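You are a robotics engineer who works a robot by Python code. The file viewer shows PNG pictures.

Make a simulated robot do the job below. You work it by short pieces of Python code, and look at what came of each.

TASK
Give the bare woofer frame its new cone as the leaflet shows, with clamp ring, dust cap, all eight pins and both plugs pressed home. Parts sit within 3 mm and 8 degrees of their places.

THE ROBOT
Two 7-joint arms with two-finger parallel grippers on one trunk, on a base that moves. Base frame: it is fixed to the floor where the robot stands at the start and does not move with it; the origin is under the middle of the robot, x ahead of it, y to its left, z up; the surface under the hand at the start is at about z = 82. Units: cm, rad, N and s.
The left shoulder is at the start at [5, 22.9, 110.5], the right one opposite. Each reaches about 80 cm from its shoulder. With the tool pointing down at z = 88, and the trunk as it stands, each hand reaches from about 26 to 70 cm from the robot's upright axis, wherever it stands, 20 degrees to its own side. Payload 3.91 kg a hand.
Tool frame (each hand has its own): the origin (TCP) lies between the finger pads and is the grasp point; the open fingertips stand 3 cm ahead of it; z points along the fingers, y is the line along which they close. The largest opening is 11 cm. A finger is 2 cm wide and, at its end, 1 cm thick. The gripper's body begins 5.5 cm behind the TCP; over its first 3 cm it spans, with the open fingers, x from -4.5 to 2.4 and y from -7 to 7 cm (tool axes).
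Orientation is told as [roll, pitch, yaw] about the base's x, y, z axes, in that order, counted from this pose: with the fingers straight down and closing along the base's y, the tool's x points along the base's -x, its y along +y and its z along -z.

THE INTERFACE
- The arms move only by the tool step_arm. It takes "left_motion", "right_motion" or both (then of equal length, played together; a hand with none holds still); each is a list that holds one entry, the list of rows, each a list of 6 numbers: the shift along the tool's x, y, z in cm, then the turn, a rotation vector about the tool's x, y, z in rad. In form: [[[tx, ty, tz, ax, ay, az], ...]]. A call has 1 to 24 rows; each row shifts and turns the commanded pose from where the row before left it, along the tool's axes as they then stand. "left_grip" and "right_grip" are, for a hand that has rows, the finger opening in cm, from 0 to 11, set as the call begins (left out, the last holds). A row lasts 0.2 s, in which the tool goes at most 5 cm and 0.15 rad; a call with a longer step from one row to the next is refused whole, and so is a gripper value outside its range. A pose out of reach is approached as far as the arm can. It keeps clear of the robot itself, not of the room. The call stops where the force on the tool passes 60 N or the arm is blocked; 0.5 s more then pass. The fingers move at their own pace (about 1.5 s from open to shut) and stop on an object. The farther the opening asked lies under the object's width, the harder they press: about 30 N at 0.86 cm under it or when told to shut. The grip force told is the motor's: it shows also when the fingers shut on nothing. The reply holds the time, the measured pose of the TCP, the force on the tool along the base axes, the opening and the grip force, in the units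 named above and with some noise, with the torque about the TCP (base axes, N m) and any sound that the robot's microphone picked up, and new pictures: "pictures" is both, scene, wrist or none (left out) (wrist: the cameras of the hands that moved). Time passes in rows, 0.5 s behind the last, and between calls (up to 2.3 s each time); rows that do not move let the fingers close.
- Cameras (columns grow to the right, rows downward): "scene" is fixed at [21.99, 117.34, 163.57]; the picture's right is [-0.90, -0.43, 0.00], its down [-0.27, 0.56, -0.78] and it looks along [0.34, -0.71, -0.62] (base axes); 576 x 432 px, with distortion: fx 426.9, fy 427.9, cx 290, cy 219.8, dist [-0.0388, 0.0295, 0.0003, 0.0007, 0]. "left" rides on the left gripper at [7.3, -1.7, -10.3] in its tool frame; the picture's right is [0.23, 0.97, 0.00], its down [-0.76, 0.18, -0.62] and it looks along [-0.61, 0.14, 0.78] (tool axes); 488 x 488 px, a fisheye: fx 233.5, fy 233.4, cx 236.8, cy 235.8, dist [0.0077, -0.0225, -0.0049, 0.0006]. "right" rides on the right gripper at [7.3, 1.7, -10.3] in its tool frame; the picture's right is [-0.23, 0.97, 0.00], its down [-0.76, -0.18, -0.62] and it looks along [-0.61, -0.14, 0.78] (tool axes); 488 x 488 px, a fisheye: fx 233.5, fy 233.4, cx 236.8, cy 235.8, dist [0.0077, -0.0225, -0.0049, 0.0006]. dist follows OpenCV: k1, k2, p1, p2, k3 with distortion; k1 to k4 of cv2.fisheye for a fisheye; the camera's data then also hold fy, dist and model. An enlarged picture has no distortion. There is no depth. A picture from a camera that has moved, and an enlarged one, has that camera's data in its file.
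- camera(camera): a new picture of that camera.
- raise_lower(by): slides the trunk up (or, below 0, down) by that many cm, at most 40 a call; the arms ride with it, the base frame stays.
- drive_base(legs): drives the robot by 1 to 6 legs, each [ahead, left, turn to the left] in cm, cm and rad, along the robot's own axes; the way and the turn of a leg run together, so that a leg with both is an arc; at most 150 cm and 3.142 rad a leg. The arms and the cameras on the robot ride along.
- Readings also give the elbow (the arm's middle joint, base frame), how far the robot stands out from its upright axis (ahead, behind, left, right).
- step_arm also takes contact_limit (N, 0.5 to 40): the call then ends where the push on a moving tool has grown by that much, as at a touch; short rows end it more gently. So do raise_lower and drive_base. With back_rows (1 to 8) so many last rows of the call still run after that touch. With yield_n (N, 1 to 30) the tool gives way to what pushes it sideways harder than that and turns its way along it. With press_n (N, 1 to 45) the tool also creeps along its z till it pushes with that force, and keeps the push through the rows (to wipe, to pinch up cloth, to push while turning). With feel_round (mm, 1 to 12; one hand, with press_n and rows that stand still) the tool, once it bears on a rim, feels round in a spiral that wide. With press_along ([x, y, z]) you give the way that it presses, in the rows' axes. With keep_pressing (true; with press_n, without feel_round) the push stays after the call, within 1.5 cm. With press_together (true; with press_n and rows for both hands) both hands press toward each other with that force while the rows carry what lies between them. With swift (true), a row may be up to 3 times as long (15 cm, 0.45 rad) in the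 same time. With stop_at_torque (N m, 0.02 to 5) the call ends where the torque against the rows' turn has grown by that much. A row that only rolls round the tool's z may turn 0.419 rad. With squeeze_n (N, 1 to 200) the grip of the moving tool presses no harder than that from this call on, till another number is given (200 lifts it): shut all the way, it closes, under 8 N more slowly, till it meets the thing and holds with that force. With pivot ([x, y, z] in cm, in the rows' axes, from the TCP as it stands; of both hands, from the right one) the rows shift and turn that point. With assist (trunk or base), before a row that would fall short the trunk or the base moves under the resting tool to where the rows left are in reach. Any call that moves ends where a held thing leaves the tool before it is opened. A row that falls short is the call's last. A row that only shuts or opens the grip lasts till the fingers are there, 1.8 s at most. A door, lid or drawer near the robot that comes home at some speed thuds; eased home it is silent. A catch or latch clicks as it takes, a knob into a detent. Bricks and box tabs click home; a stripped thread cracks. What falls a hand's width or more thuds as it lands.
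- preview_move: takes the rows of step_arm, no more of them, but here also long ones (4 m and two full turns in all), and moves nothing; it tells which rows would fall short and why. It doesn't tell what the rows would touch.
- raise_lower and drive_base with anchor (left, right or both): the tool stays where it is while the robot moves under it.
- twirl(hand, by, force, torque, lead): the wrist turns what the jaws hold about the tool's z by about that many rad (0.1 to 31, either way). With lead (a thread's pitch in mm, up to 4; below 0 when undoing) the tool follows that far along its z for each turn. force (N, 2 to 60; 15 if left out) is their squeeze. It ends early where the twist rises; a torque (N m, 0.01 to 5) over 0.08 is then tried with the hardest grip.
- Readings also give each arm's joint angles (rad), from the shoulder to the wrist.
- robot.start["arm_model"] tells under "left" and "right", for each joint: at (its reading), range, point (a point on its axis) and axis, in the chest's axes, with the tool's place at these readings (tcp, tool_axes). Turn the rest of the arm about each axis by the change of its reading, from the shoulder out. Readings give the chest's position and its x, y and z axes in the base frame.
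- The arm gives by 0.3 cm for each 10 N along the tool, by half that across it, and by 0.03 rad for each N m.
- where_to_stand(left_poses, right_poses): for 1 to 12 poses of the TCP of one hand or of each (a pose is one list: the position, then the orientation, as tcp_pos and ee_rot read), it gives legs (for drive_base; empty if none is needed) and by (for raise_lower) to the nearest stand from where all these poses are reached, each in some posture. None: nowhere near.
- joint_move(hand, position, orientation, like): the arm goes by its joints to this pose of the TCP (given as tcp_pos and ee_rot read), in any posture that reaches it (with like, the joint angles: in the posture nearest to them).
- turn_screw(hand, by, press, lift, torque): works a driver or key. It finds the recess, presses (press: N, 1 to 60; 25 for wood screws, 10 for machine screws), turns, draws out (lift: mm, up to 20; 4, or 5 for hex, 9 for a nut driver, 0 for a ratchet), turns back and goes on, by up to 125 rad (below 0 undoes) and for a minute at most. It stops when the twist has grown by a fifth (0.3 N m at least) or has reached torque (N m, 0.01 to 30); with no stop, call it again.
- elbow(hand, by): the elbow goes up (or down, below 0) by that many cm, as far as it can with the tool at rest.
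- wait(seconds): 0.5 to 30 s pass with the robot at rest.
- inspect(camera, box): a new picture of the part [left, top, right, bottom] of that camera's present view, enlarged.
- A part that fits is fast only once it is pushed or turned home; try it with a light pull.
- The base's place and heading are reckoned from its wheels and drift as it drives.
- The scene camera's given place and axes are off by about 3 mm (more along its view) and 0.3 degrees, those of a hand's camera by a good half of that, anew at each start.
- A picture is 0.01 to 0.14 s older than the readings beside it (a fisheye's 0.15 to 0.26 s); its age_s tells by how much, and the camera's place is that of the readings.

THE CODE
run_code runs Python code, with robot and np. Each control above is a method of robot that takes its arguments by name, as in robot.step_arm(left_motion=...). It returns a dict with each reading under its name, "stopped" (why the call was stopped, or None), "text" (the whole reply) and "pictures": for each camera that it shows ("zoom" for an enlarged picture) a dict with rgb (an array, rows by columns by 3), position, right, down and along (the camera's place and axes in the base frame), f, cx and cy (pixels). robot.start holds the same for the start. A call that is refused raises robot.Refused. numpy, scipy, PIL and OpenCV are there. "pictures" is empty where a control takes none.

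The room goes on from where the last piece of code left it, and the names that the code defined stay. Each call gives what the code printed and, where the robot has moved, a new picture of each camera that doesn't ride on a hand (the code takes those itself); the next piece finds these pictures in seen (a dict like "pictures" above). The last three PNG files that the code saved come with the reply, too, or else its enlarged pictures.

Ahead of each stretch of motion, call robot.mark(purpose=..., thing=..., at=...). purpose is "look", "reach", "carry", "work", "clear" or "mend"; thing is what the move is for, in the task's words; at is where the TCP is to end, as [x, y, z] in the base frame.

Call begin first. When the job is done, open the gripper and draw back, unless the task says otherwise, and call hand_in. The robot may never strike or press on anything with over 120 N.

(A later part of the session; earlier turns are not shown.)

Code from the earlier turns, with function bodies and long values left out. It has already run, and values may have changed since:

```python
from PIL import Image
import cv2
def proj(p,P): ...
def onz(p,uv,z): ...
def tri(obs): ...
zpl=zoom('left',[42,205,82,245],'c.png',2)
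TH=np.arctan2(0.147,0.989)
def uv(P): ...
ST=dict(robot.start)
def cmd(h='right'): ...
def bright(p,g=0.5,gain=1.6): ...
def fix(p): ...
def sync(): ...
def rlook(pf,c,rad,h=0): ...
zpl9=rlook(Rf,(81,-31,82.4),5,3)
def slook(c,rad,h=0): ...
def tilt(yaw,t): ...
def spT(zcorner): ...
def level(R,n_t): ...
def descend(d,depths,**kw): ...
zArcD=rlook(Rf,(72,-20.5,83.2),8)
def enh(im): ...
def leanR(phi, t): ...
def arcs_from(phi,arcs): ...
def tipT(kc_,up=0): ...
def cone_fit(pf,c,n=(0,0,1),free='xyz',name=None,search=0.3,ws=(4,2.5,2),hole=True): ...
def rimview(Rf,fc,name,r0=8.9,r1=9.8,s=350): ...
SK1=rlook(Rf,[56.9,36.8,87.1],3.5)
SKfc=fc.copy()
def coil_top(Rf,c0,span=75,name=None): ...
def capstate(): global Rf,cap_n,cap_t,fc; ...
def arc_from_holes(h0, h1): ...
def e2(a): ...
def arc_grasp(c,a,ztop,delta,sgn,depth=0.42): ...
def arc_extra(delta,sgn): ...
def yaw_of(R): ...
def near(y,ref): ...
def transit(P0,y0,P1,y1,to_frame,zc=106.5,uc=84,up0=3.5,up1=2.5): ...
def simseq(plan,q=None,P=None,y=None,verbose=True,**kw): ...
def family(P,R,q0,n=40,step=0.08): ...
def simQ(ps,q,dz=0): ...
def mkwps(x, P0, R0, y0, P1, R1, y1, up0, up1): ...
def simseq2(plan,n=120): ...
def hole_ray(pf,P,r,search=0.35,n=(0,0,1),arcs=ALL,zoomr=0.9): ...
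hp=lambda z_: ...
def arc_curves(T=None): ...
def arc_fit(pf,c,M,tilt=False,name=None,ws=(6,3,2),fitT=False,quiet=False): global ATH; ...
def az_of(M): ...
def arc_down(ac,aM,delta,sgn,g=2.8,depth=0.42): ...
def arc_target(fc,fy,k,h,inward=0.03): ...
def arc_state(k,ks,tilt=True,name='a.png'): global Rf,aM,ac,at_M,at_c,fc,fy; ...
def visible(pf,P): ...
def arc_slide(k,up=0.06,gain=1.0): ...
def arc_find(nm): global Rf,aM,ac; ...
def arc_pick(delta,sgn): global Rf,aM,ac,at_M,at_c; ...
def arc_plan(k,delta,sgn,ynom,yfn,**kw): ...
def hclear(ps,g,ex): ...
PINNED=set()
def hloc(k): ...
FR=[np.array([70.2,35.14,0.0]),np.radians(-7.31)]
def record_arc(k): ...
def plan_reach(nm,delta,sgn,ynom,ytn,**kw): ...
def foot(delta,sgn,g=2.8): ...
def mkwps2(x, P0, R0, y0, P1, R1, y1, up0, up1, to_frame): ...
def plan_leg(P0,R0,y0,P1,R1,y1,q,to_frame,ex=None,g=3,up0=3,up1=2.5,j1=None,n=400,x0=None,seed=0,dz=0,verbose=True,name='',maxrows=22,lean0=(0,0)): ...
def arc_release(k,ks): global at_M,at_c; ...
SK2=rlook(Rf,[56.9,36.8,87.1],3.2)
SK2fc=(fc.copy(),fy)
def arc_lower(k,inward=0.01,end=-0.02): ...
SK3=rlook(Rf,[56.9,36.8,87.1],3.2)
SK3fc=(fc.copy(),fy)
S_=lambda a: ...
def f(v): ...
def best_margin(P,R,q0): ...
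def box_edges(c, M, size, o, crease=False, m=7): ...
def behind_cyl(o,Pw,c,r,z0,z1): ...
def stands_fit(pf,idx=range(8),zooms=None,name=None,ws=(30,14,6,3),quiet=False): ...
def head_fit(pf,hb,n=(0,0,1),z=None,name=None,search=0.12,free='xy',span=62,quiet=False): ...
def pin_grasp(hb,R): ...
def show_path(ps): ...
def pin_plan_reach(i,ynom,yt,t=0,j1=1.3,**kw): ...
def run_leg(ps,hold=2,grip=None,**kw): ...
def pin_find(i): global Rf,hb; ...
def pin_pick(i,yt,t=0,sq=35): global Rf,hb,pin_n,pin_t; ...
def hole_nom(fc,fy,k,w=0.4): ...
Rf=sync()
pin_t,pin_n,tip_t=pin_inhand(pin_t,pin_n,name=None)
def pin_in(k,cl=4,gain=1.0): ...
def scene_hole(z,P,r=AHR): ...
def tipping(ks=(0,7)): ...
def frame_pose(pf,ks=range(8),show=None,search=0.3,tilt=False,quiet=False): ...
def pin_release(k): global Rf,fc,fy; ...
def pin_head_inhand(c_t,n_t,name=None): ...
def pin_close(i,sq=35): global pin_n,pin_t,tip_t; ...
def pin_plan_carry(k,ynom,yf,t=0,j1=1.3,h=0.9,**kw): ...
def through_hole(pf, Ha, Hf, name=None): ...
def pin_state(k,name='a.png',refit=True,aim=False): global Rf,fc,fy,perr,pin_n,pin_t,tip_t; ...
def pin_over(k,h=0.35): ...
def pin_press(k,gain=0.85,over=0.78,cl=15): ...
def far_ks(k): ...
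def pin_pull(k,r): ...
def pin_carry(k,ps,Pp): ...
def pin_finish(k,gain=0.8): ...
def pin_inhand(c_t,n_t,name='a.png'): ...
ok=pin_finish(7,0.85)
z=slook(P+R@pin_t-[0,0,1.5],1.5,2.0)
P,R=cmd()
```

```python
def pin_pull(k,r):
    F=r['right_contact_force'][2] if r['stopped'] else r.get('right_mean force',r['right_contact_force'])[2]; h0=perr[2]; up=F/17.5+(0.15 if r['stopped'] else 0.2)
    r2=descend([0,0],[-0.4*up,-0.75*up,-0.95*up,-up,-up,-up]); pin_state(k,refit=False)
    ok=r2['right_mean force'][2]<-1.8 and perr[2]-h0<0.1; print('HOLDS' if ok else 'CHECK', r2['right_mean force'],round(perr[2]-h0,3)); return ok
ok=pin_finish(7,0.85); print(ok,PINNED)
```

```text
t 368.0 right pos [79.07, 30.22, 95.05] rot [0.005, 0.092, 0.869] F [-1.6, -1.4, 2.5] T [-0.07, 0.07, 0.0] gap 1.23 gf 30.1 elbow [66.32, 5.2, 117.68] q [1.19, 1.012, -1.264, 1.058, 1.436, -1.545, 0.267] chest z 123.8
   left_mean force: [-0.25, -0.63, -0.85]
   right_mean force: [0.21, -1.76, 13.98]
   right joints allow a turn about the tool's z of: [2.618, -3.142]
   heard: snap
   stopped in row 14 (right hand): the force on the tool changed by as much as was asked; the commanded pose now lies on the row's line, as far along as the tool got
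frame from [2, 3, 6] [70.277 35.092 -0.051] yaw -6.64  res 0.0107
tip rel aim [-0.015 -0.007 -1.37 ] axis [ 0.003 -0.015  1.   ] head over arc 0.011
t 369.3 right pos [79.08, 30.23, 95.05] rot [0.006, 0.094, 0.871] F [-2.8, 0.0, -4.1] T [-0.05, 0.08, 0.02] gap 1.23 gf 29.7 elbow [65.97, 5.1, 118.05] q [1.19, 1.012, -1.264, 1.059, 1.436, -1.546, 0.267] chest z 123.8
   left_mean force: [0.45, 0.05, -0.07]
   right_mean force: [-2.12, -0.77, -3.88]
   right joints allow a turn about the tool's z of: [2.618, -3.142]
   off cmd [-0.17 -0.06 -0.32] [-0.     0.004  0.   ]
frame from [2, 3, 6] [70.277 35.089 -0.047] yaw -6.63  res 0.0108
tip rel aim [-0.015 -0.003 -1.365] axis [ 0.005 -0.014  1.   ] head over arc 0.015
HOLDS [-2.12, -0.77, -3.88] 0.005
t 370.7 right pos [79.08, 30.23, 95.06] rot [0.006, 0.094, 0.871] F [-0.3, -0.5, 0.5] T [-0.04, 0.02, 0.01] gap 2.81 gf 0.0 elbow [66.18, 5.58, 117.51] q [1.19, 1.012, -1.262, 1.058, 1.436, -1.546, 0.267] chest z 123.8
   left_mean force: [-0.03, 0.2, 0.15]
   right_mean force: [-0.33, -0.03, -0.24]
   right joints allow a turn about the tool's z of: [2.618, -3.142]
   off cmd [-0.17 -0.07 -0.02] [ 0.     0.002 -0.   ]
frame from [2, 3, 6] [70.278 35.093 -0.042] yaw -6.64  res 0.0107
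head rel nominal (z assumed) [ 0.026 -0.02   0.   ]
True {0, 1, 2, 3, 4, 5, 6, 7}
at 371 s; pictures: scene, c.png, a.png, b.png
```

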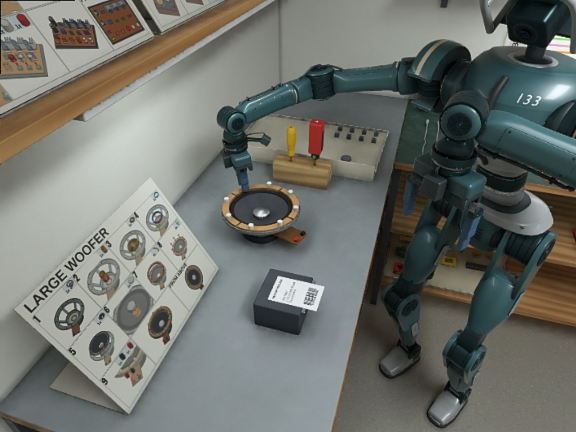

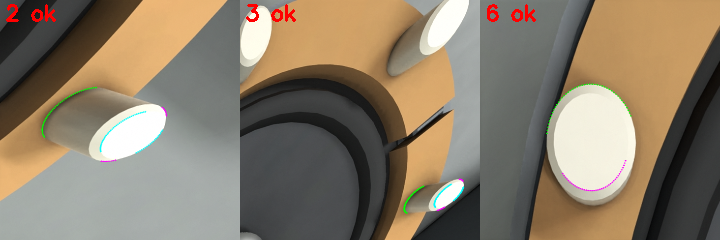

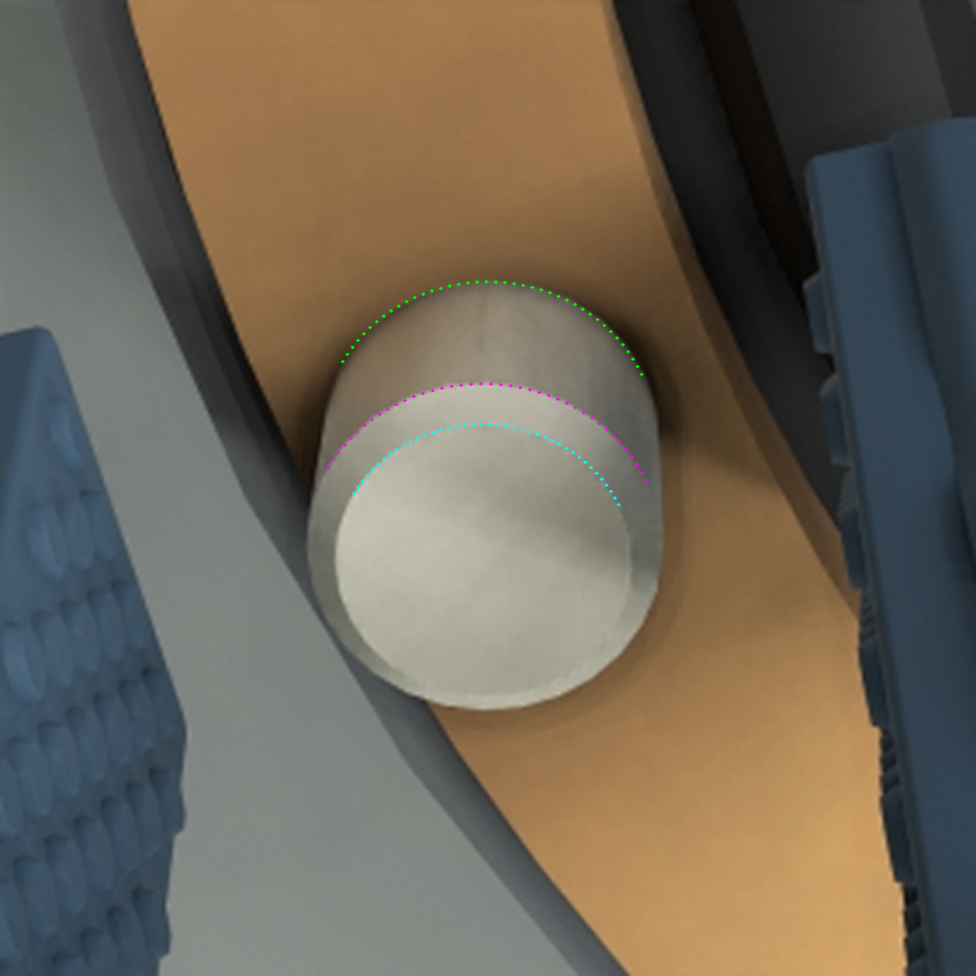

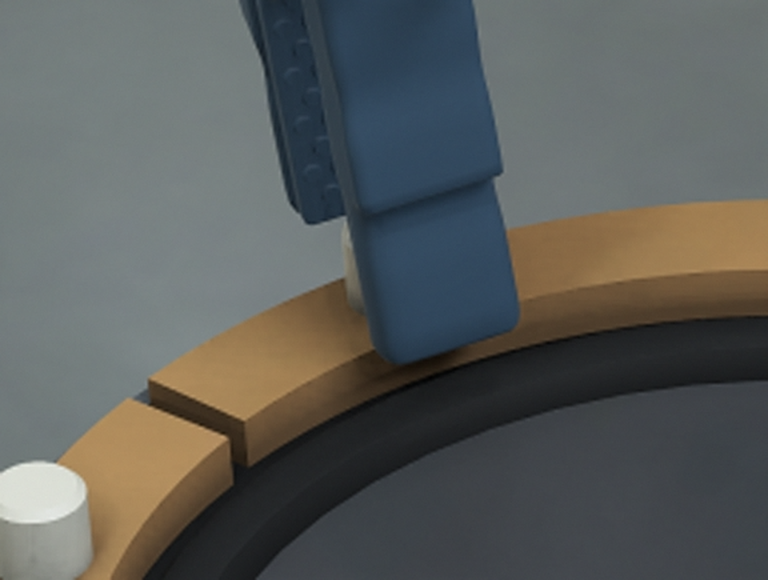

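```python
pics={k:v for k,v in globals().items() if isinstance(v,dict) and 'rgb' in v and 'position' in v}
PL=np.array([[80.4,-26.7,84.5],[81.3,-33.3,84.5]])
for k,v in pics.items():
    try:
        q=proj(v,PL); H,W_=v['rgb'].shape[:2]; d=(PL-v['position'])@np.array(v['along'])
        ins=[(0<a<W_ and 0<b<H and dd>0) for (a,b),dd in zip(q,d)]
        if any(ins): print(k,np.round(v['position'],1),'f %.0f'%v['f'],q.round(0).tolist(),np.linalg.norm(PL-v['position'],axis=1).round(1))
    except Exception as e: print(k,'err',e)
zS=slook([56.9,36.8,86],3.5,2); Image.fromarray(zS['rgb']).resize((1152,int(1152*zS['rgb'].shape[0]/zS['rgb'].shape[1])),Image.LANCZOS).save('a.png')
Image.fromarray(np.hstack([cv2.resize(z['rgb'],(600,600),interpolation=cv2.INTER_CUBIC) for z in (SK1,SK2,SK3)])).save('b.png')
print(SKfc,SK2fc,SK3fc,FR)
for z in (SK1,SK2,SK3): print(z['position'],z['f'],z['rgb'].shape)
```

```text
L0 [ 38.4  10.4 127.6] f 234 [[73.0, 231.0], [57.0, 229.0]] [70.7 74.9]
R0 [ 33.5 -18.7 124.5] f 234 [[248.0, 282.0], [225.0, 288.0]] [62.1 64. ]
S0 [ 22.  117.3 163.6] f 427 [[315.0, 134.0], [319.0, 126.0]] [174.4 180.2]
zLt [ 38.4  10.4 127.6] f 212 [[275.0, 449.0], [247.0, 447.0]] [70.7 74.9]
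zRt [ 33.5 -18.7 124.5] f 482 [[237.0, 401.0], [189.0, 413.0]] [62.1 64. ]
zc [ 22.  117.3 163.6] f 2552 [[539.0, 173.0], [564.0, 131.0]] [174.4 180.2]
zp [ 22.  117.3 163.6] f 2549 [[89.0, 132.0], [114.0, 89.0]] [174.4 180.2]
zpl [ 38.4  10.4 127.6] f 1414 [[396.0, 295.0], [212.0, 282.0]] [70.7 74.9]
zRf [ 33.5 -18.7 124.5] f 205 [[58.0, 481.0], [37.0, 486.0]] [62.1 64. ]
zb2 [ 22.  117.3 163.6] f 613 [[189.0, 195.0], [195.0, 185.0]] [174.4 180.2]
L1 [ 38.4  10.4 127.6] f 234 [[73.0, 230.0], [57.0, 229.0]] [70.7 74.9]
R2 [ 50.8   2.8 124.4] f 234 [[78.0, 199.0], [58.0, 198.0]] [57.8 61.8]
zb3 [ 22.  117.3 163.6] f 919 [[-4.0, 292.0], [5.0, 277.0]] [174.4 180.2]
zR2a [ 50.8   2.8 124.4] f 469 [[187.0, 174.0], [112.0, 166.0]] [57.8 61.8]
zR2p [ 50.8   2.8 124.4] f 241 [[320.0, 471.0], [281.0, 467.0]] [57.8 61.8]
R3 [ 52.6   6.5 124.5] f 234 [[58.0, 178.0], [40.0, 176.0]] [58.9 63.3]
zR3a [ 52.6   6.5 124.5] f 582 [[162.0, 77.0], [54.0, 57.0]] [58.9 63.3]
zR3t [ 52.6   6.5 124.5] f 413 [[167.0, 477.0], [91.0, 463.0]] [58.9 63.3]
R4 [ 52.6   6.7 124.3] f 234 [[55.0, 177.0], [37.0, 176.0]] [59.  63.3]
R5 [ 79.2 -11.5 106.4] f 234 [[90.0, 122.0], [51.0, 145.0]] [26.7 31. ]
zpl9 [ 77.4 -15.5 102.6] f 454 [[413.0, 289.0], [260.0, 329.0]] [21.5 25.7]
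Rf_F1 [ 63.9  34.3 113.3] f 234 [[2.0, 231.0], [-5.0, 235.0]] [69.5 75.5]
S1 [ 18.4 117.4 163.6] f 427 [[317.0, 132.0], [322.0, 125.0]] [175.7 181.5]
R4f [ 52.9   6.9 124.2] f 234 [[54.0, 176.0], [36.0, 175.0]] [58.9 63.3]
zArcD [ 63.6 -14.3 101.3] f 239 [[223.0, 421.0], [86.0, 363.0]] [26.8 30.9]
Rf_ring [ 63.6 -14.3 101.3] f 234 [[38.0, 173.0], [5.0, 155.0]] [26.8 30.9]
ZA [ 18.4 117.4 163.6] f 2578 [[57.0, 85.0], [85.0, 42.0]] [175.7 181.5]
RfC [ 55.1 -25.1  98.7] f 234 [[254.0, 325.0], [203.0, 331.0]] [29.1 30.9]
RfLast [ 53.7 -37.6 100.4] f 234 [[333.0, 342.0], [284.0, 350.0]] [33.  32.2]
[70.213 35.129  0.016] (array([70.107, 35.209, -0.082]), np.float64(-0.12702137011280207)) (array([70.228, 35.145,  0.218]), np.float64(-0.12709709686341597)) [array([70.16, 35.15,  0.  ]), np.float64(-0.1265363707695889)]
[ 61.094  32.198 104.368] 578.1 (488, 488, 3)
[ 57.474  40.031 106.011] 597.1 (488, 488, 3)
[ 57.634  39.961 104.861] 532.8 (488, 488, 3)
at 371 s; pictures: a.png, b.png
```

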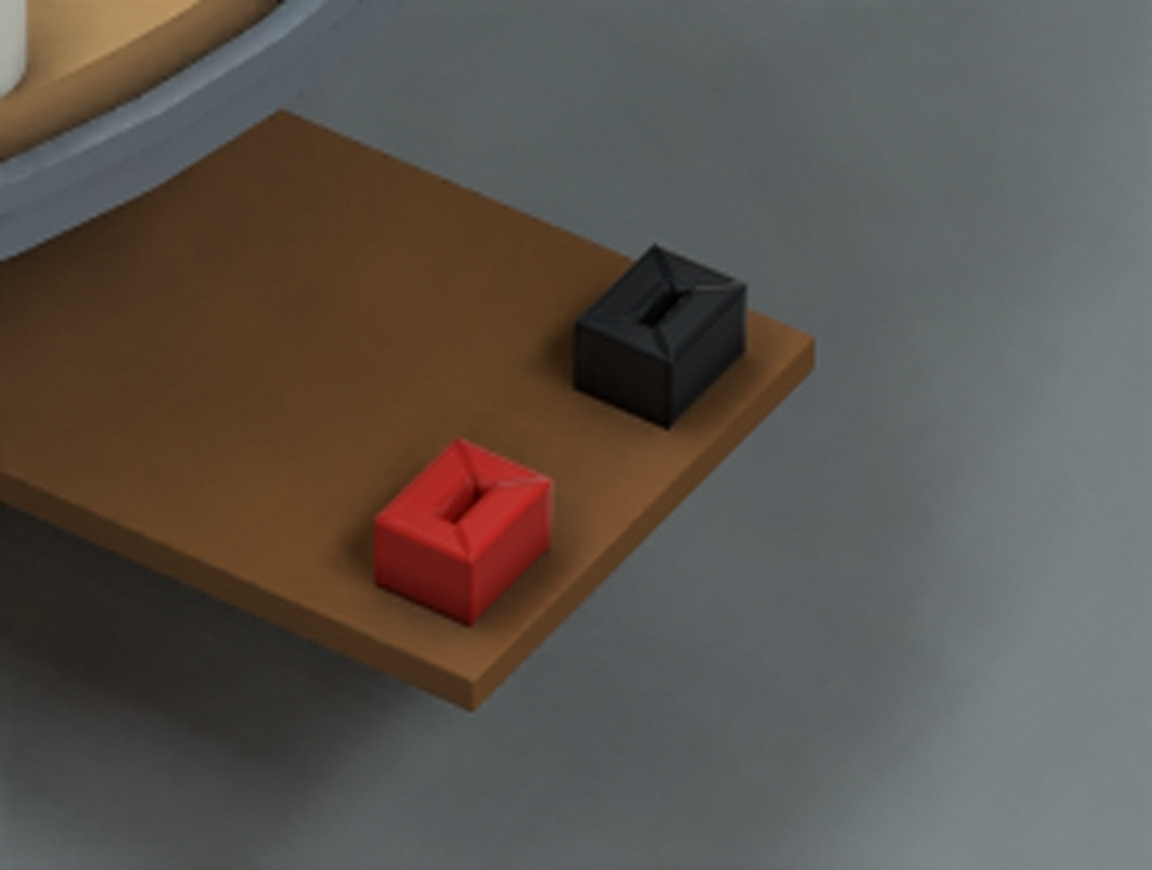

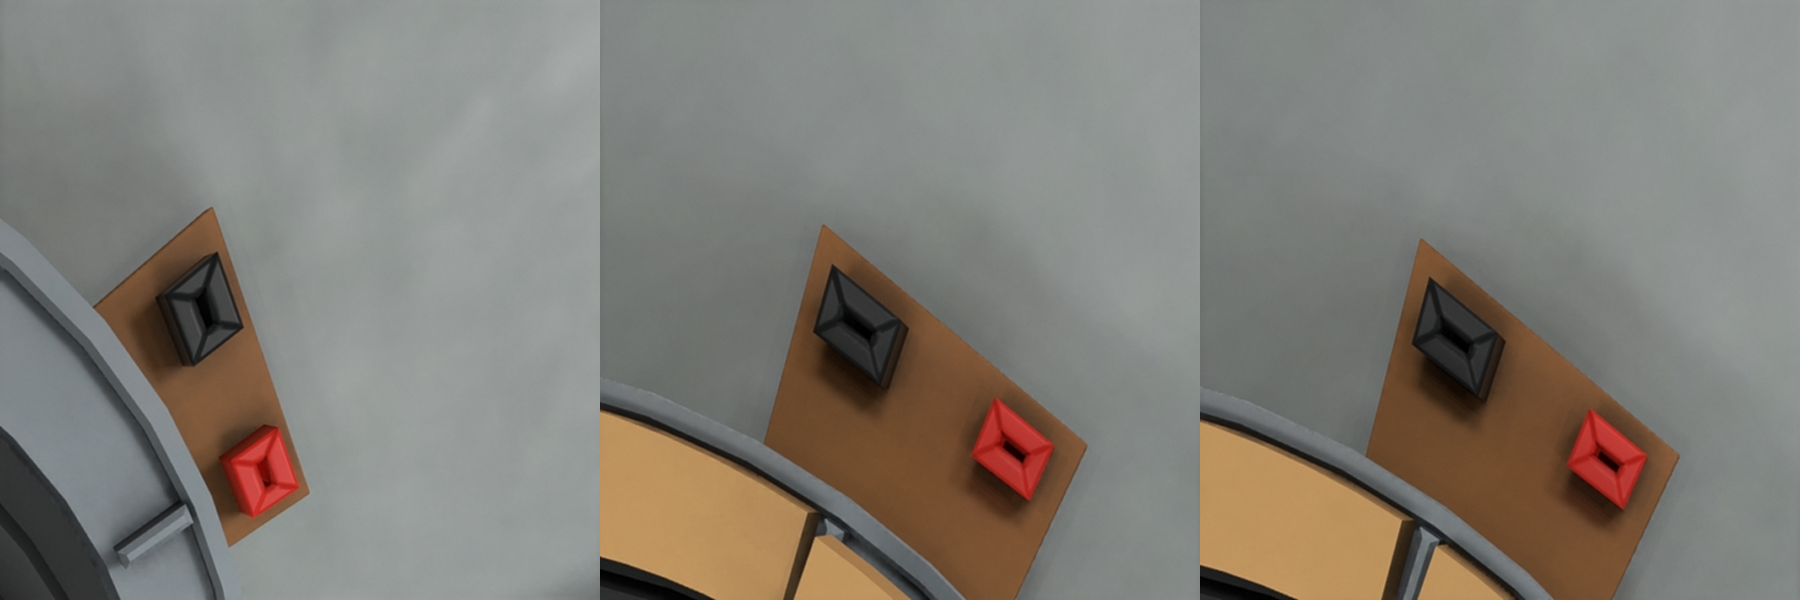

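```python
def crop(z,c,r,s=8):
    q=proj(z,np.array([c]))[0]; x0,y0=int(q[0]-r),int(q[1]-r); M=np.array([[s,0,-x0*s+(s-1)/2],[0,s,-y0*s+(s-1)/2]],float)
    return cv2.warpAffine(z['rgb'],M,(2*r*s,2*r*s),flags=cv2.INTER_CUBIC),(x0,y0,s)
Image.fromarray(zpl9['rgb']).resize((976,976),Image.LANCZOS).save('a.png')
ims=[]
for z,r,s in ((zpl9,50,5),(zArcD,50,5),(zpl,50,5)):
    ims.append(np.vstack([bright(crop(z,c,r,s)[0]) if False else crop(z,c,r,s)[0] for c in PL]))
Image.fromarray(np.clip(255*(np.hstack(ims)/255.)**0.7,0,255).astype(np.uint8)).save('b.png')
zz=slook([80.8,-30,83],5,3); Image.fromarray(zz['rgb']).save('c.png')
```

```text
at 371 s; pictures: a.png, b.png, c.png
```

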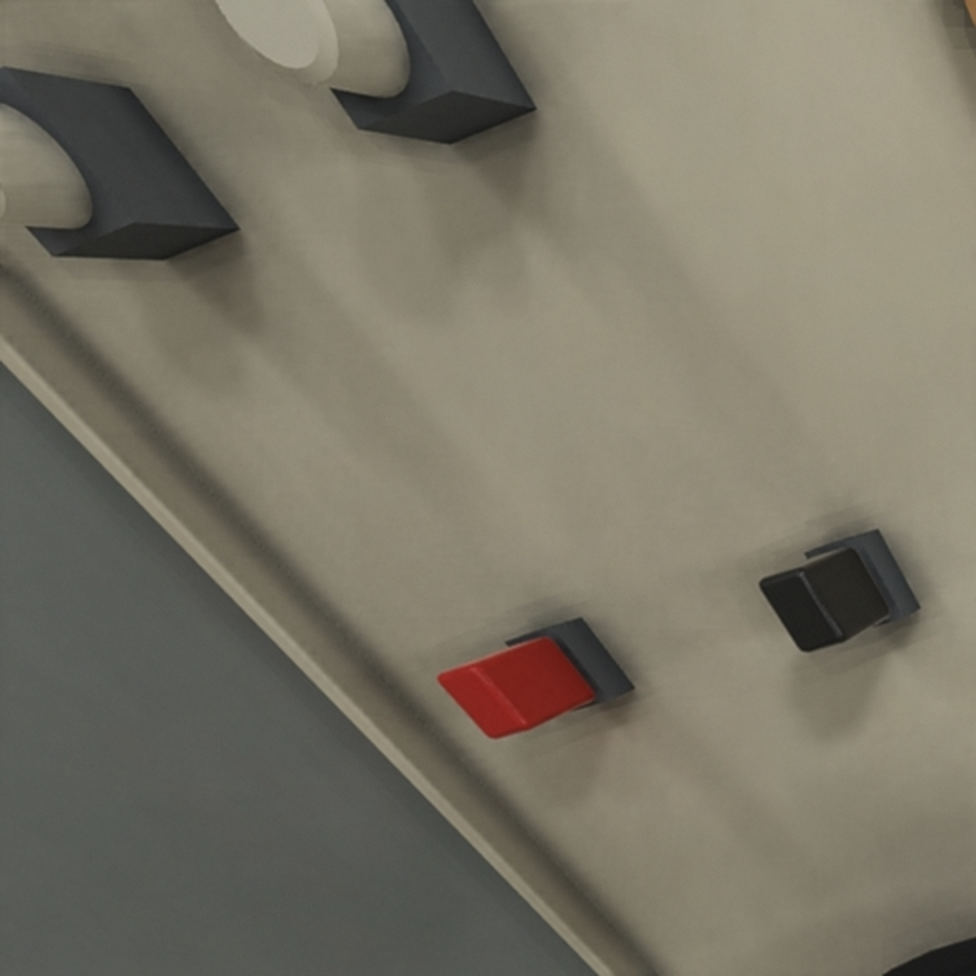

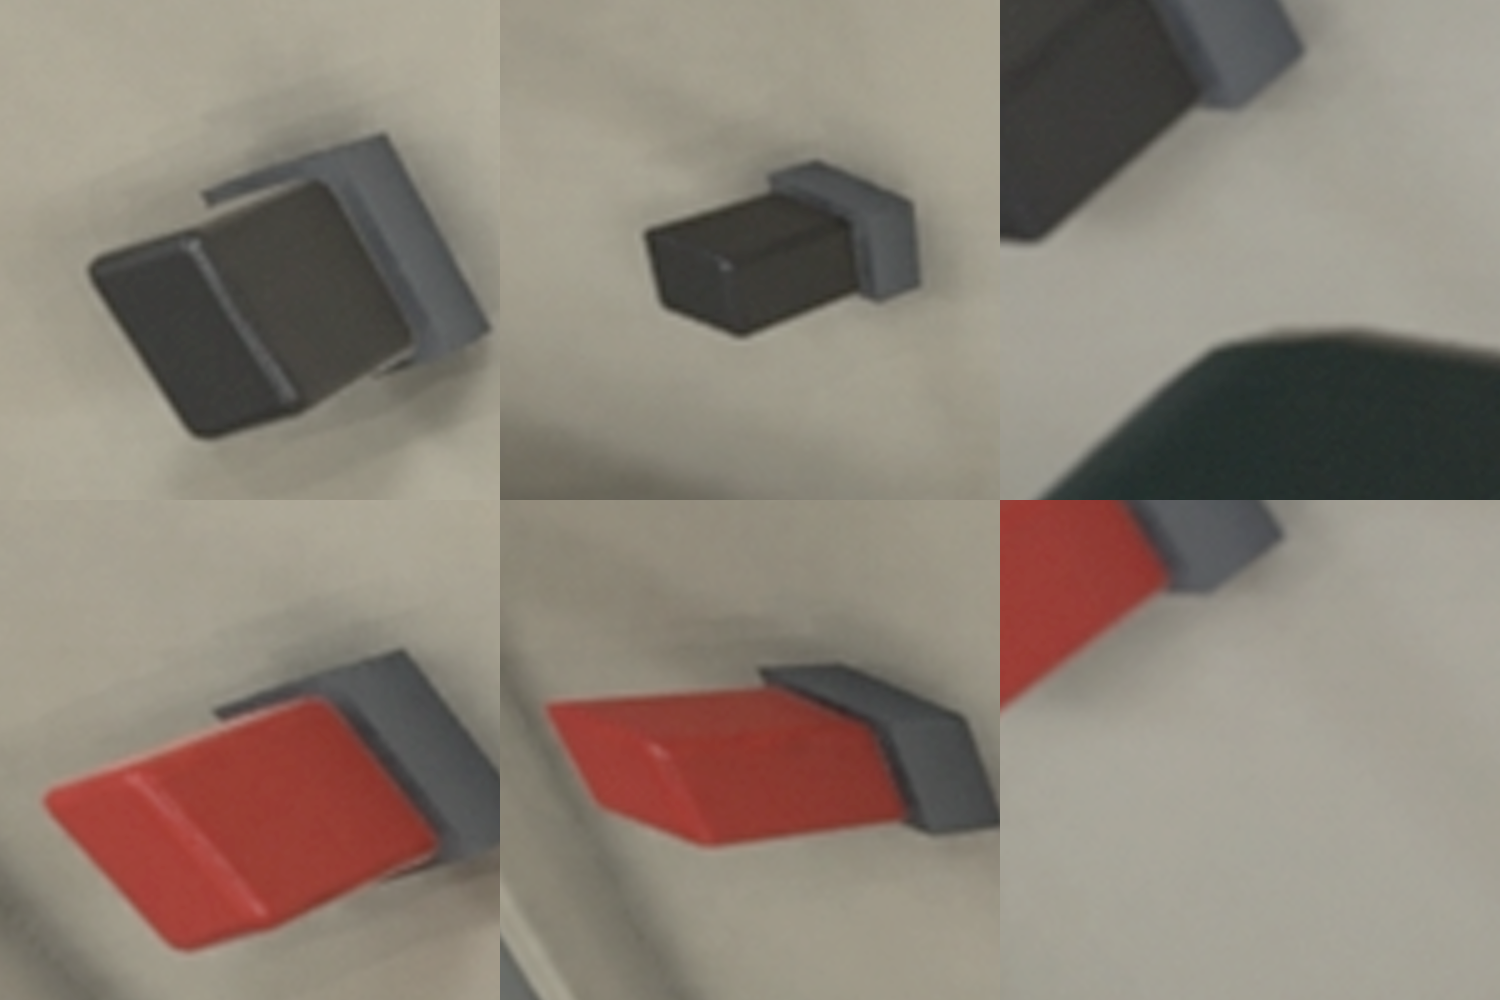

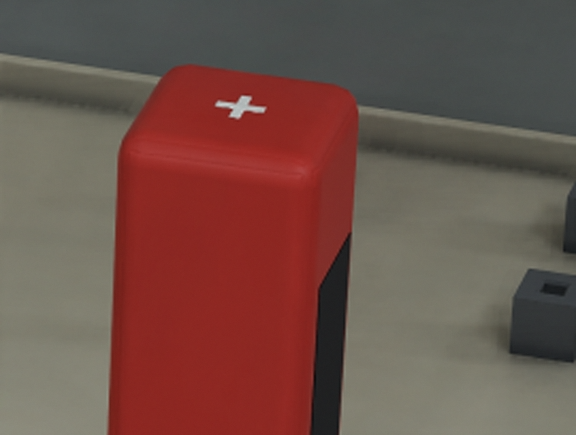

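```python
def uncrop(z,c,r,s,pts):
    _,(x0,y0,_s)=crop(z,c,r,s); return (np.array(pts,float)-(s-1)/2)/s+[x0,y0]
z9=fix(zpl9); zD=fix(zArcD)
clk={0:{'9top':[(88,268),(195,232),(300,405),(200,440)],'9bot':[(325,180),(415,345)],'Dtop':[(143,232),(225,265),(242,338),(162,305)],'Dbot':[(280,192),(352,222),(360,290)],'9fl':[(387,133),(492,328)],'Dfl':[(318,160),(413,203),(421,286)]},
     1:{'9top':[(42,300),(135,270),(270,425),(182,453)],'9bot':[(325,197),(438,345)],'Dtop':[(46,205),(157,245),(208,348),(100,305)],'Dbot':[(275,187),(370,225),(405,318)],'9fl':[(403,150)],'Dfl':[(338,163),(463,215),(500,325)]}}
for i in (0,1):
    a=uncrop(zpl9,PL[i],50,5,clk[i]['9top']); b=uncrop(zArcD,PL[i],50,5,clk[i]['Dtop'])
    X,res=tri([(z9,a.mean(0)[None]),(zD,b.mean(0)[None])]); print('plug',i,'top centre',X.round(2),np.round(res,3),'uv',np.round(uv(X),2))
    for z,zr,k in ((z9,zpl9,'9'),(zD,zArcD,'D')):
        T=onz(z,uncrop(zr,PL[i],50,5,clk[i][k+'top']),X[2]); print(k,'top uv',np.array([uv(t) for t in T]).round(2).tolist())
        for zb in (83.2,83.5): T=onz(z,uncrop(zr,PL[i],50,5,clk[i][k+'bot']),zb); print(k,'bot',zb,np.array([uv(t) for t in T]).round(2).tolist())
        T=onz(z,uncrop(zr,PL[i],50,5,clk[i][k+'fl']),82.6); print(k,'floor',np.array([uv(t) for t in T]).round(2).tolist())
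# sockets
sc=zS['rgb'].shape[1]/1152
Sred=np.array([(375,517),(458,438),(553,482),(470,560)])*sc; Sblk=np.array([(576,322),(655,245),(747,285),(669,361)])*sc
k=488/600
H={'red':[(SK1,[(220,455),(274,426),(298,487),(252,516)]),(SK2,[(372,451),(396,398),(454,444),(431,501)]),(SK3,[(367,463),(390,409),(447,457),(423,510)])],
   'blk':[(SK1,[(163,296),(217,252),(243,327),(194,366)]),(SK2,[(213,332),(233,264),(303,324),(281,386)]),(SK3,[(212,344),(231,277),(298,336),(278,398)])]}
for nm,S in (('red',Sred),('blk',Sblk)):
    for z,p in H[nm]:
        p=np.array(p,float)*k; X,res=tri([(zS,S.mean(0)[None]),(z,p.mean(0)[None])]); T=onz(z,p,X[2]); print(nm,X.round(2),np.round(res,2),'sides',np.linalg.norm(T-np.roll(T,1,0),axis=1).round(2))
    X,res=tri([(z,(np.array(p,float)*k).mean(0)[None]) for z,p in H[nm]]); print(nm,'hand only',X.round(2),np.round(res,2))
```

```text
plug 0 top centre [ 80.76 -26.89  85.23] [0.055 0.055] uv [ 75.93 -38.47]
9 top uv [[75.35, -38.99], [75.32, -38.11], [76.5, -38.09], [76.55, -38.97]]
9 bot 83.2 [[75.35, -38.23], [76.56, -38.24]]
9 bot 83.5 [[75.33, -38.05], [76.53, -38.06]]
9 floor [[75.2, -37.91], [76.66, -37.9]]
D top uv [[75.37, -38.85], [75.36, -37.98], [76.49, -37.94], [76.47, -38.82]]
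D bot 83.2 [[75.48, -38.94], [75.46, -38.08], [76.62, -38.08]]
D bot 83.5 [[75.23, -38.69], [75.22, -37.84], [76.35, -37.84]]
D floor [[75.12, -38.9], [75.14, -37.74], [76.58, -37.73]]
plug 1 top centre [ 81.84 -33.82  85.21] [0.077 0.077] uv [ 75.98 -45.48]
9 top uv [[75.39, -46.05], [75.37, -45.17], [76.57, -45.15], [76.6, -46.01]]
9 bot 83.2 [[75.37, -45.29], [76.59, -45.32]]
9 bot 83.5 [[75.35, -45.0], [76.55, -45.03]]
9 floor [[75.24, -44.93]]
D top uv [[75.41, -45.8], [75.33, -44.9], [76.55, -44.9], [76.55, -45.79]]
D bot 83.2 [[75.48, -45.96], [75.43, -45.08], [76.66, -45.1]]
D bot 83.5 [[75.23, -45.59], [75.19, -44.73], [76.4, -44.75]]
D floor [[75.18, -45.88], [75.14, -44.68], [76.64, -44.7]]
red [57.31 38.29 87.07] [0.04 0.04] sides [1.47 1.08 1.35 0.98]
red [57.21 38.49 87.26] [0.04 0.04] sides [1.34 0.91 1.25 0.98]
red [57.32 38.37 87.12] [0.08 0.08] sides [1.33 0.96 1.31 0.99]
red hand only [57.3  38.42 86.77] [0.02 0.08 0.09]
blk [56.9  35.19 87.13] [0.04 0.04] sides [1.3  1.03 1.27 0.98]
blk [56.83 35.37 87.28] [0.05 0.05] sides [1.3  0.98 1.31 0.96]
blk [56.93 35.17 87.1 ] [0.06 0.06] sides [1.32 1.   1.31 0.99]
blk hand only [56.91 35.25 86.99] [0.02 0.09 0.09]
at 371 s; pictures: none, as the robot has not moved
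```

```python
PLG={'blk':np.array([80.76,-26.89,85.22]),'red':np.array([81.84,-33.82,85.22])}
SOK={'blk':np.array([56.9,35.2,87.1]),'red':np.array([57.3,38.35,87.1])}
YT=np.degrees(TH)-90; YS=-7.2
for t in (0,0.12,0.22):
    for nm in ('blk','red'):
        R1=tilt(np.radians(YT),t); P1=PLG[nm]-[0,0,1.0]-2.95*R1[:,2]
        print('tray',nm,t,best_margin(P1,R1,[1.2,1.9,-1.9,1.2,1.8,-1.2,1.3]))
        R1=tilt(np.radians(YS),t); P1=SOK[nm]+[0,0,0.9]-2.95*R1[:,2]
        fam=family(P1,R1,[1.2,1.0,-1.3,1.6,1.4,-1.3,1.9],n=12,step=0.1)
        print('sock',nm,t); 
        for q,el,cl in fam[::3]: print('    ',q.round(2),el.round(1),round(cl,1))
```

```text
tray blk 0 (np.float64(0.38), array([ 1.94,  2.18, -2.18,  0.97,  1.57, -1.21,  1.39]), (np.float64(1.06), np.float64(2.24)))
sock blk 0
     [ 0.57  0.7  -0.61  1.74  0.89 -1.81  1.83] [ 59.3   5.8 104.1] -0.3
     [ 0.68  0.8  -0.8   1.74  1.01 -1.7   1.91] [ 61.6   5.6 107.1] -2.2
     [ 0.82  0.87 -1.    1.74  1.11 -1.6   1.97] [ 63.2   5.8 110. ] -1.8
     [ 0.97  0.92 -1.21  1.74  1.2  -1.5   2.01] [ 64.4   6.2 112.9] 0.1
     [ 1.18  0.95 -1.5   1.74  1.3  -1.37  2.06] [ 65.4   7.1 116.5] 3.4
     [ 1.35  0.94 -1.72  1.74  1.38 -1.27  2.08] [ 65.8   8.  119.2] 6.1
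     [ 1.51  0.92 -1.94  1.74  1.46 -1.17  2.1 ] [ 65.8   9.1 121.9] 9.0
     [ 1.66  0.87 -2.15  1.74  1.54 -1.06  2.11] [ 65.5  10.4 124.7] 12.1
tray red 0 (np.float64(0.38), array([ 2.23,  2.07, -2.18,  0.42,  1.45, -1.29,  0.99]), (np.float64(2.11), np.float64(2.48)))
sock red 0
     [ 0.64  0.61 -0.62  1.61  0.83 -1.82  1.78] [ 58.3   8.9 103.8] 1.9
     [ 0.74  0.7  -0.8   1.61  0.97 -1.72  1.86] [ 60.5   8.6 106.6] -0.1
     [ 0.86  0.78 -1.    1.61  1.09 -1.62  1.92] [ 62.3   8.7 109.5] -0.2
     [ 1.    0.82 -1.21  1.61  1.19 -1.51  1.97] [ 63.6   9.1 112.4] 1.2
     [ 1.21  0.85 -1.5   1.61  1.32 -1.38  2.01] [ 64.6   9.9 116.2] 4.3
     [ 1.36  0.85 -1.71  1.61  1.41 -1.28  2.04] [ 65.   10.7 119. ] 7.0
     [ 1.51  0.82 -1.93  1.61  1.51 -1.17  2.05] [ 64.9  11.8 121.8] 10.0
     [ 1.65  0.78 -2.14  1.61  1.61 -1.06  2.05] [ 64.5  13.1 124.6] 13.2
tray blk 0.12 (np.float64(0.37), array([ 1.88,  2.18, -2.19,  1.08,  1.45, -1.16,  1.54]), (np.float64(0.61), np.float64(2.21)))
sock blk 0.12
     [ 0.58  0.68 -0.67  1.78  0.77 -1.85  1.88] [ 59.    6.4 103.8] 0.3
     [ 0.69  0.77 -0.85  1.78  0.89 -1.75  1.97] [ 61.2   6.4 106.8] -1.7
     [ 0.83  0.84 -1.05  1.78  0.99 -1.66  2.04] [ 63.    6.7 109.8] -1.5
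     [ 0.99  0.88 -1.26  1.78  1.08 -1.56  2.1 ] [ 64.2   7.3 112.7] 0.4
     [ 1.2   0.91 -1.54  1.78  1.19 -1.43  2.16] [ 65.1   8.3 116.5] 3.8
     [ 1.37  0.9  -1.76  1.78  1.26 -1.33  2.19] [ 65.5   9.3 119.3] 6.7
     [ 1.53  0.87 -1.97  1.78  1.34 -1.23  2.22] [ 65.4  10.5 122.1] 9.8
     [ 1.68  0.81 -2.18  1.78  1.42 -1.11  2.25] [ 64.9  11.9 125.1] 13.1
tray red 0.12 (np.float64(0.41), array([ 2.11,  2.15, -2.15,  0.69,  1.35, -1.23,  1.21]), (np.float64(1.83), np.float64(2.34)))
sock red 0.12
     [ 0.64  0.59 -0.67  1.65  0.72 -1.86  1.82] [ 57.9   9.4 103.6] 2.5
     [ 0.75  0.68 -0.85  1.65  0.86 -1.76  1.92] [ 60.2   9.3 106.4] 0.6
     [ 0.88  0.75 -1.05  1.65  0.98 -1.67  1.99] [ 62.    9.5 109.4] 0.4
     [ 1.02  0.8  -1.26  1.65  1.08 -1.57  2.05] [ 63.3  10.  112.3] 1.8
     [ 1.23  0.82 -1.54  1.65  1.21 -1.43  2.11] [ 64.3  10.9 116.2] 5.0
     [ 1.38  0.81 -1.75  1.65  1.3  -1.33  2.15] [ 64.6  11.9 119.2] 7.8
     [ 1.53  0.78 -1.97  1.65  1.39 -1.22  2.17] [ 64.5  13.1 122.1] 11.0
     [ 1.67  0.72 -2.17  1.65  1.49 -1.1   2.19] [ 63.9  14.5 125.1] 14.3
tray blk 0.22 (np.float64(0.51), array([ 0.72,  1.84, -2.05,  1.16,  2.35, -0.61,  1.48]), (np.float64(0.22), np.float64(2.18)))
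sock blk 0.22
     [ 0.59  0.66 -0.71  1.81  0.66 -1.89  1.91] [ 58.6   7.  103.5] 0.8
     [ 0.71  0.75 -0.9   1.81  0.79 -1.8   2.01] [ 60.9   7.2 106.5] -1.1
     [ 0.85  0.81 -1.09  1.81  0.9  -1.71  2.09] [ 62.6   7.6 109.5] -1.0
     [ 1.    0.85 -1.3   1.81  0.99 -1.62  2.16] [ 63.8   8.3 112.5] 0.7
     [ 1.22  0.87 -1.58  1.81  1.1  -1.49  2.24] [ 64.8   9.4 116.4] 4.2
     [ 1.38  0.86 -1.79  1.81  1.18 -1.39  2.28] [ 65.1  10.5 119.3] 7.2
     [ 1.54  0.82 -2.    1.81  1.26 -1.28  2.32] [ 65.   11.8 122.3] 10.5
     [ 1.69  0.76 -2.21  1.81  1.34 -1.16  2.36] [ 64.3  13.4 125.4] 14.0
tray red 0.22 (np.float64(0.39), array([ 2.04,  2.17, -2.18,  0.83,  1.29, -1.19,  1.36]), (np.float64(1.66), np.float64(2.21)))
sock red 0.22
     [ 0.65  0.57 -0.72  1.68  0.62 -1.89  1.86] [ 57.5   9.9 103.4] 3.1
     [ 0.76  0.66 -0.9   1.68  0.76 -1.8   1.96] [ 59.8  10.  106.2] 1.2
     [ 0.89  0.72 -1.09  1.68  0.89 -1.71  2.04] [ 61.6  10.3 109.2] 1.0
     [ 1.03  0.77 -1.3   1.68  0.99 -1.62  2.11] [ 62.9  10.9 112.2] 2.4
     [ 1.24  0.79 -1.58  1.68  1.12 -1.49  2.19] [ 63.9  12.  116.2] 5.6
     [ 1.39  0.77 -1.79  1.68  1.22 -1.38  2.23] [ 64.2  13.  119.2] 8.6
     [ 1.54  0.74 -1.99  1.68  1.31 -1.27  2.27] [ 63.9  14.3 122.3] 11.8
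     [ 1.68  0.68 -2.2   1.68  1.41 -1.15  2.3 ] [ 63.2  15.8 125.4] 15.3
at 371 s; pictures: none, as the robot has not moved
```

```python
PSZ=np.array([0.9,1.2,1.9]); PRR=0.06; PGD=1.0; PT=0.15
def plug_grasp(top,R): return np.array(top)-[0,0,PGD]-2.95*R[:,2]
def plug_plan_reach(nm,ynom,j1=1.3,**kw):
    P,R=cmd(); y=near(yaw_of(R),np.radians(ynom)); Rg=tilt(np.radians(YT),PT); Pg=plug_grasp(PLG[nm],Rg)
    ps,q,x=plan_leg(P,R,y,Pg+[0,0,1.8],Rg,np.radians(YT),np.array(ST['right_joint angles']),False,g=2.8,up1=2,n=400,j1=j1,**kw); show_path(ps); return ps,Pg,q
for j1,seed in ((1.3,0),(1.5,1)):
    ps,Pg,q=plug_plan_reach('blk',50,j1=j1,up0=3,maxrows=22,seed=seed); globals()['cand%d'%seed]=(ps,Pg,q)
```

```text
cost 12.6 21 rows arm 4.5 hand 2.8 wall 4.0 err 0.02 dq 0.14 mar 0.39 s6 0.86 L 67 q [ 1.27  2.01 -2.17  1.15  1.97 -0.86  1.54] lean [-0.03 -0.02] yawf [0.22 0.49 0.75]
83 18 96.4 | 83 18 98.4 | 83 17 99.6 | 84 14 100.5 | 84 11 101.1 | 84 7 101.6 | 83 3 102.0 | 82 -2 102.3 | 82 -6 102.6 | 81 -11 102.7 | 80 -15 102.6 | 80 -19 101.8 | 79 -23 100.5 | 78 -27 99.0 | 78 -30 97.5 | 77 -33 96.2 | 77 -35 94.6 | 76 -37 92.8 | 76 -38 91.2 | 76 -38 89.4 | 76 -38 88.9
 cost 13.1 21 rows arm 4.5 hand 2.9 wall 6.4 err 0.02 dq 0.15 mar 0.35 s6 0.95 L 70 q [ 1.45  2.06 -2.18  1.15  1.79 -0.95  1.58] lean [-0.03 -0.04] yawf [0.28 0.49 0.75]
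83 18 96.4 | 83 18 98.6 | 83 17 100.3 | 83 15 101.9 | 82 12 103.3 | 82 9 104.3 | 82 6 105.4 | 81 1 106.5 | 81 -3 107.2 | 80 -8 107.5 | 80 -12 107.0 | 79 -16 105.8 | 78 -21 104.1 | 77 -25 102.1 | 77 -28 100.1 | 76 -32 98.2 | 76 -35 96.0 | 76 -37 93.5 | 76 -38 91.3 | 76 -38 89.4 | 76 -38 88.9
at 371 s; pictures: none, as the robot has not moved
```

```python
ps,Pg,q=cand0
robot.mark(purpose='reach',thing='black plug',at=Pg.tolist()); r=run_leg(ps)
Rf=sync(); zb=rlook(Rf,PLG['blk']-[0,0,2.6],1.4,2.6); zr=rlook(Rf,PLG['red']-[0,0,2.6],1.4,2.6); RfP1=Rf; zbP1=zb; zrP1=zr
def gam(im,g=0.7): return np.clip(255*(im/255.)**g,0,255).astype(np.uint8)
Image.fromarray(gam(cv2.resize(zb['rgb'],(976,976),interpolation=cv2.INTER_CUBIC))).save('a.png'); Image.fromarray(gam(cv2.resize(zr['rgb'],(976,976),interpolation=cv2.INTER_CUBIC))).save('b.png')
Image.fromarray(Rf['rgb']).resize((976,976),Image.LANCZOS).save('c.png')
```

```text
t 375.4 right pos [80.64, -26.36, 88.81] rot [0.006, -0.15, -1.424] F [-0.4, 0.5, 0.1] T [0.02, 0.0, 0.01] gap 2.81 gf 0.0 elbow [56.99, -21.6, 126.64] q [1.299, 2.004, -2.215, 1.147, 1.963, -0.829, 1.546] chest z 124.5
   left_mean force: [-0.13, 0.33, -0.13]
   right_mean force: [0.31, 0.23, -0.05]
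   right joints allow a turn about the tool's z of: [1.745, -4.538]
   off cmd [-0.06  0.09 -0.13] [ 0.001 -0.006  0.   ]
at 375 s; pictures: scene, a.png, b.png, c.png
```

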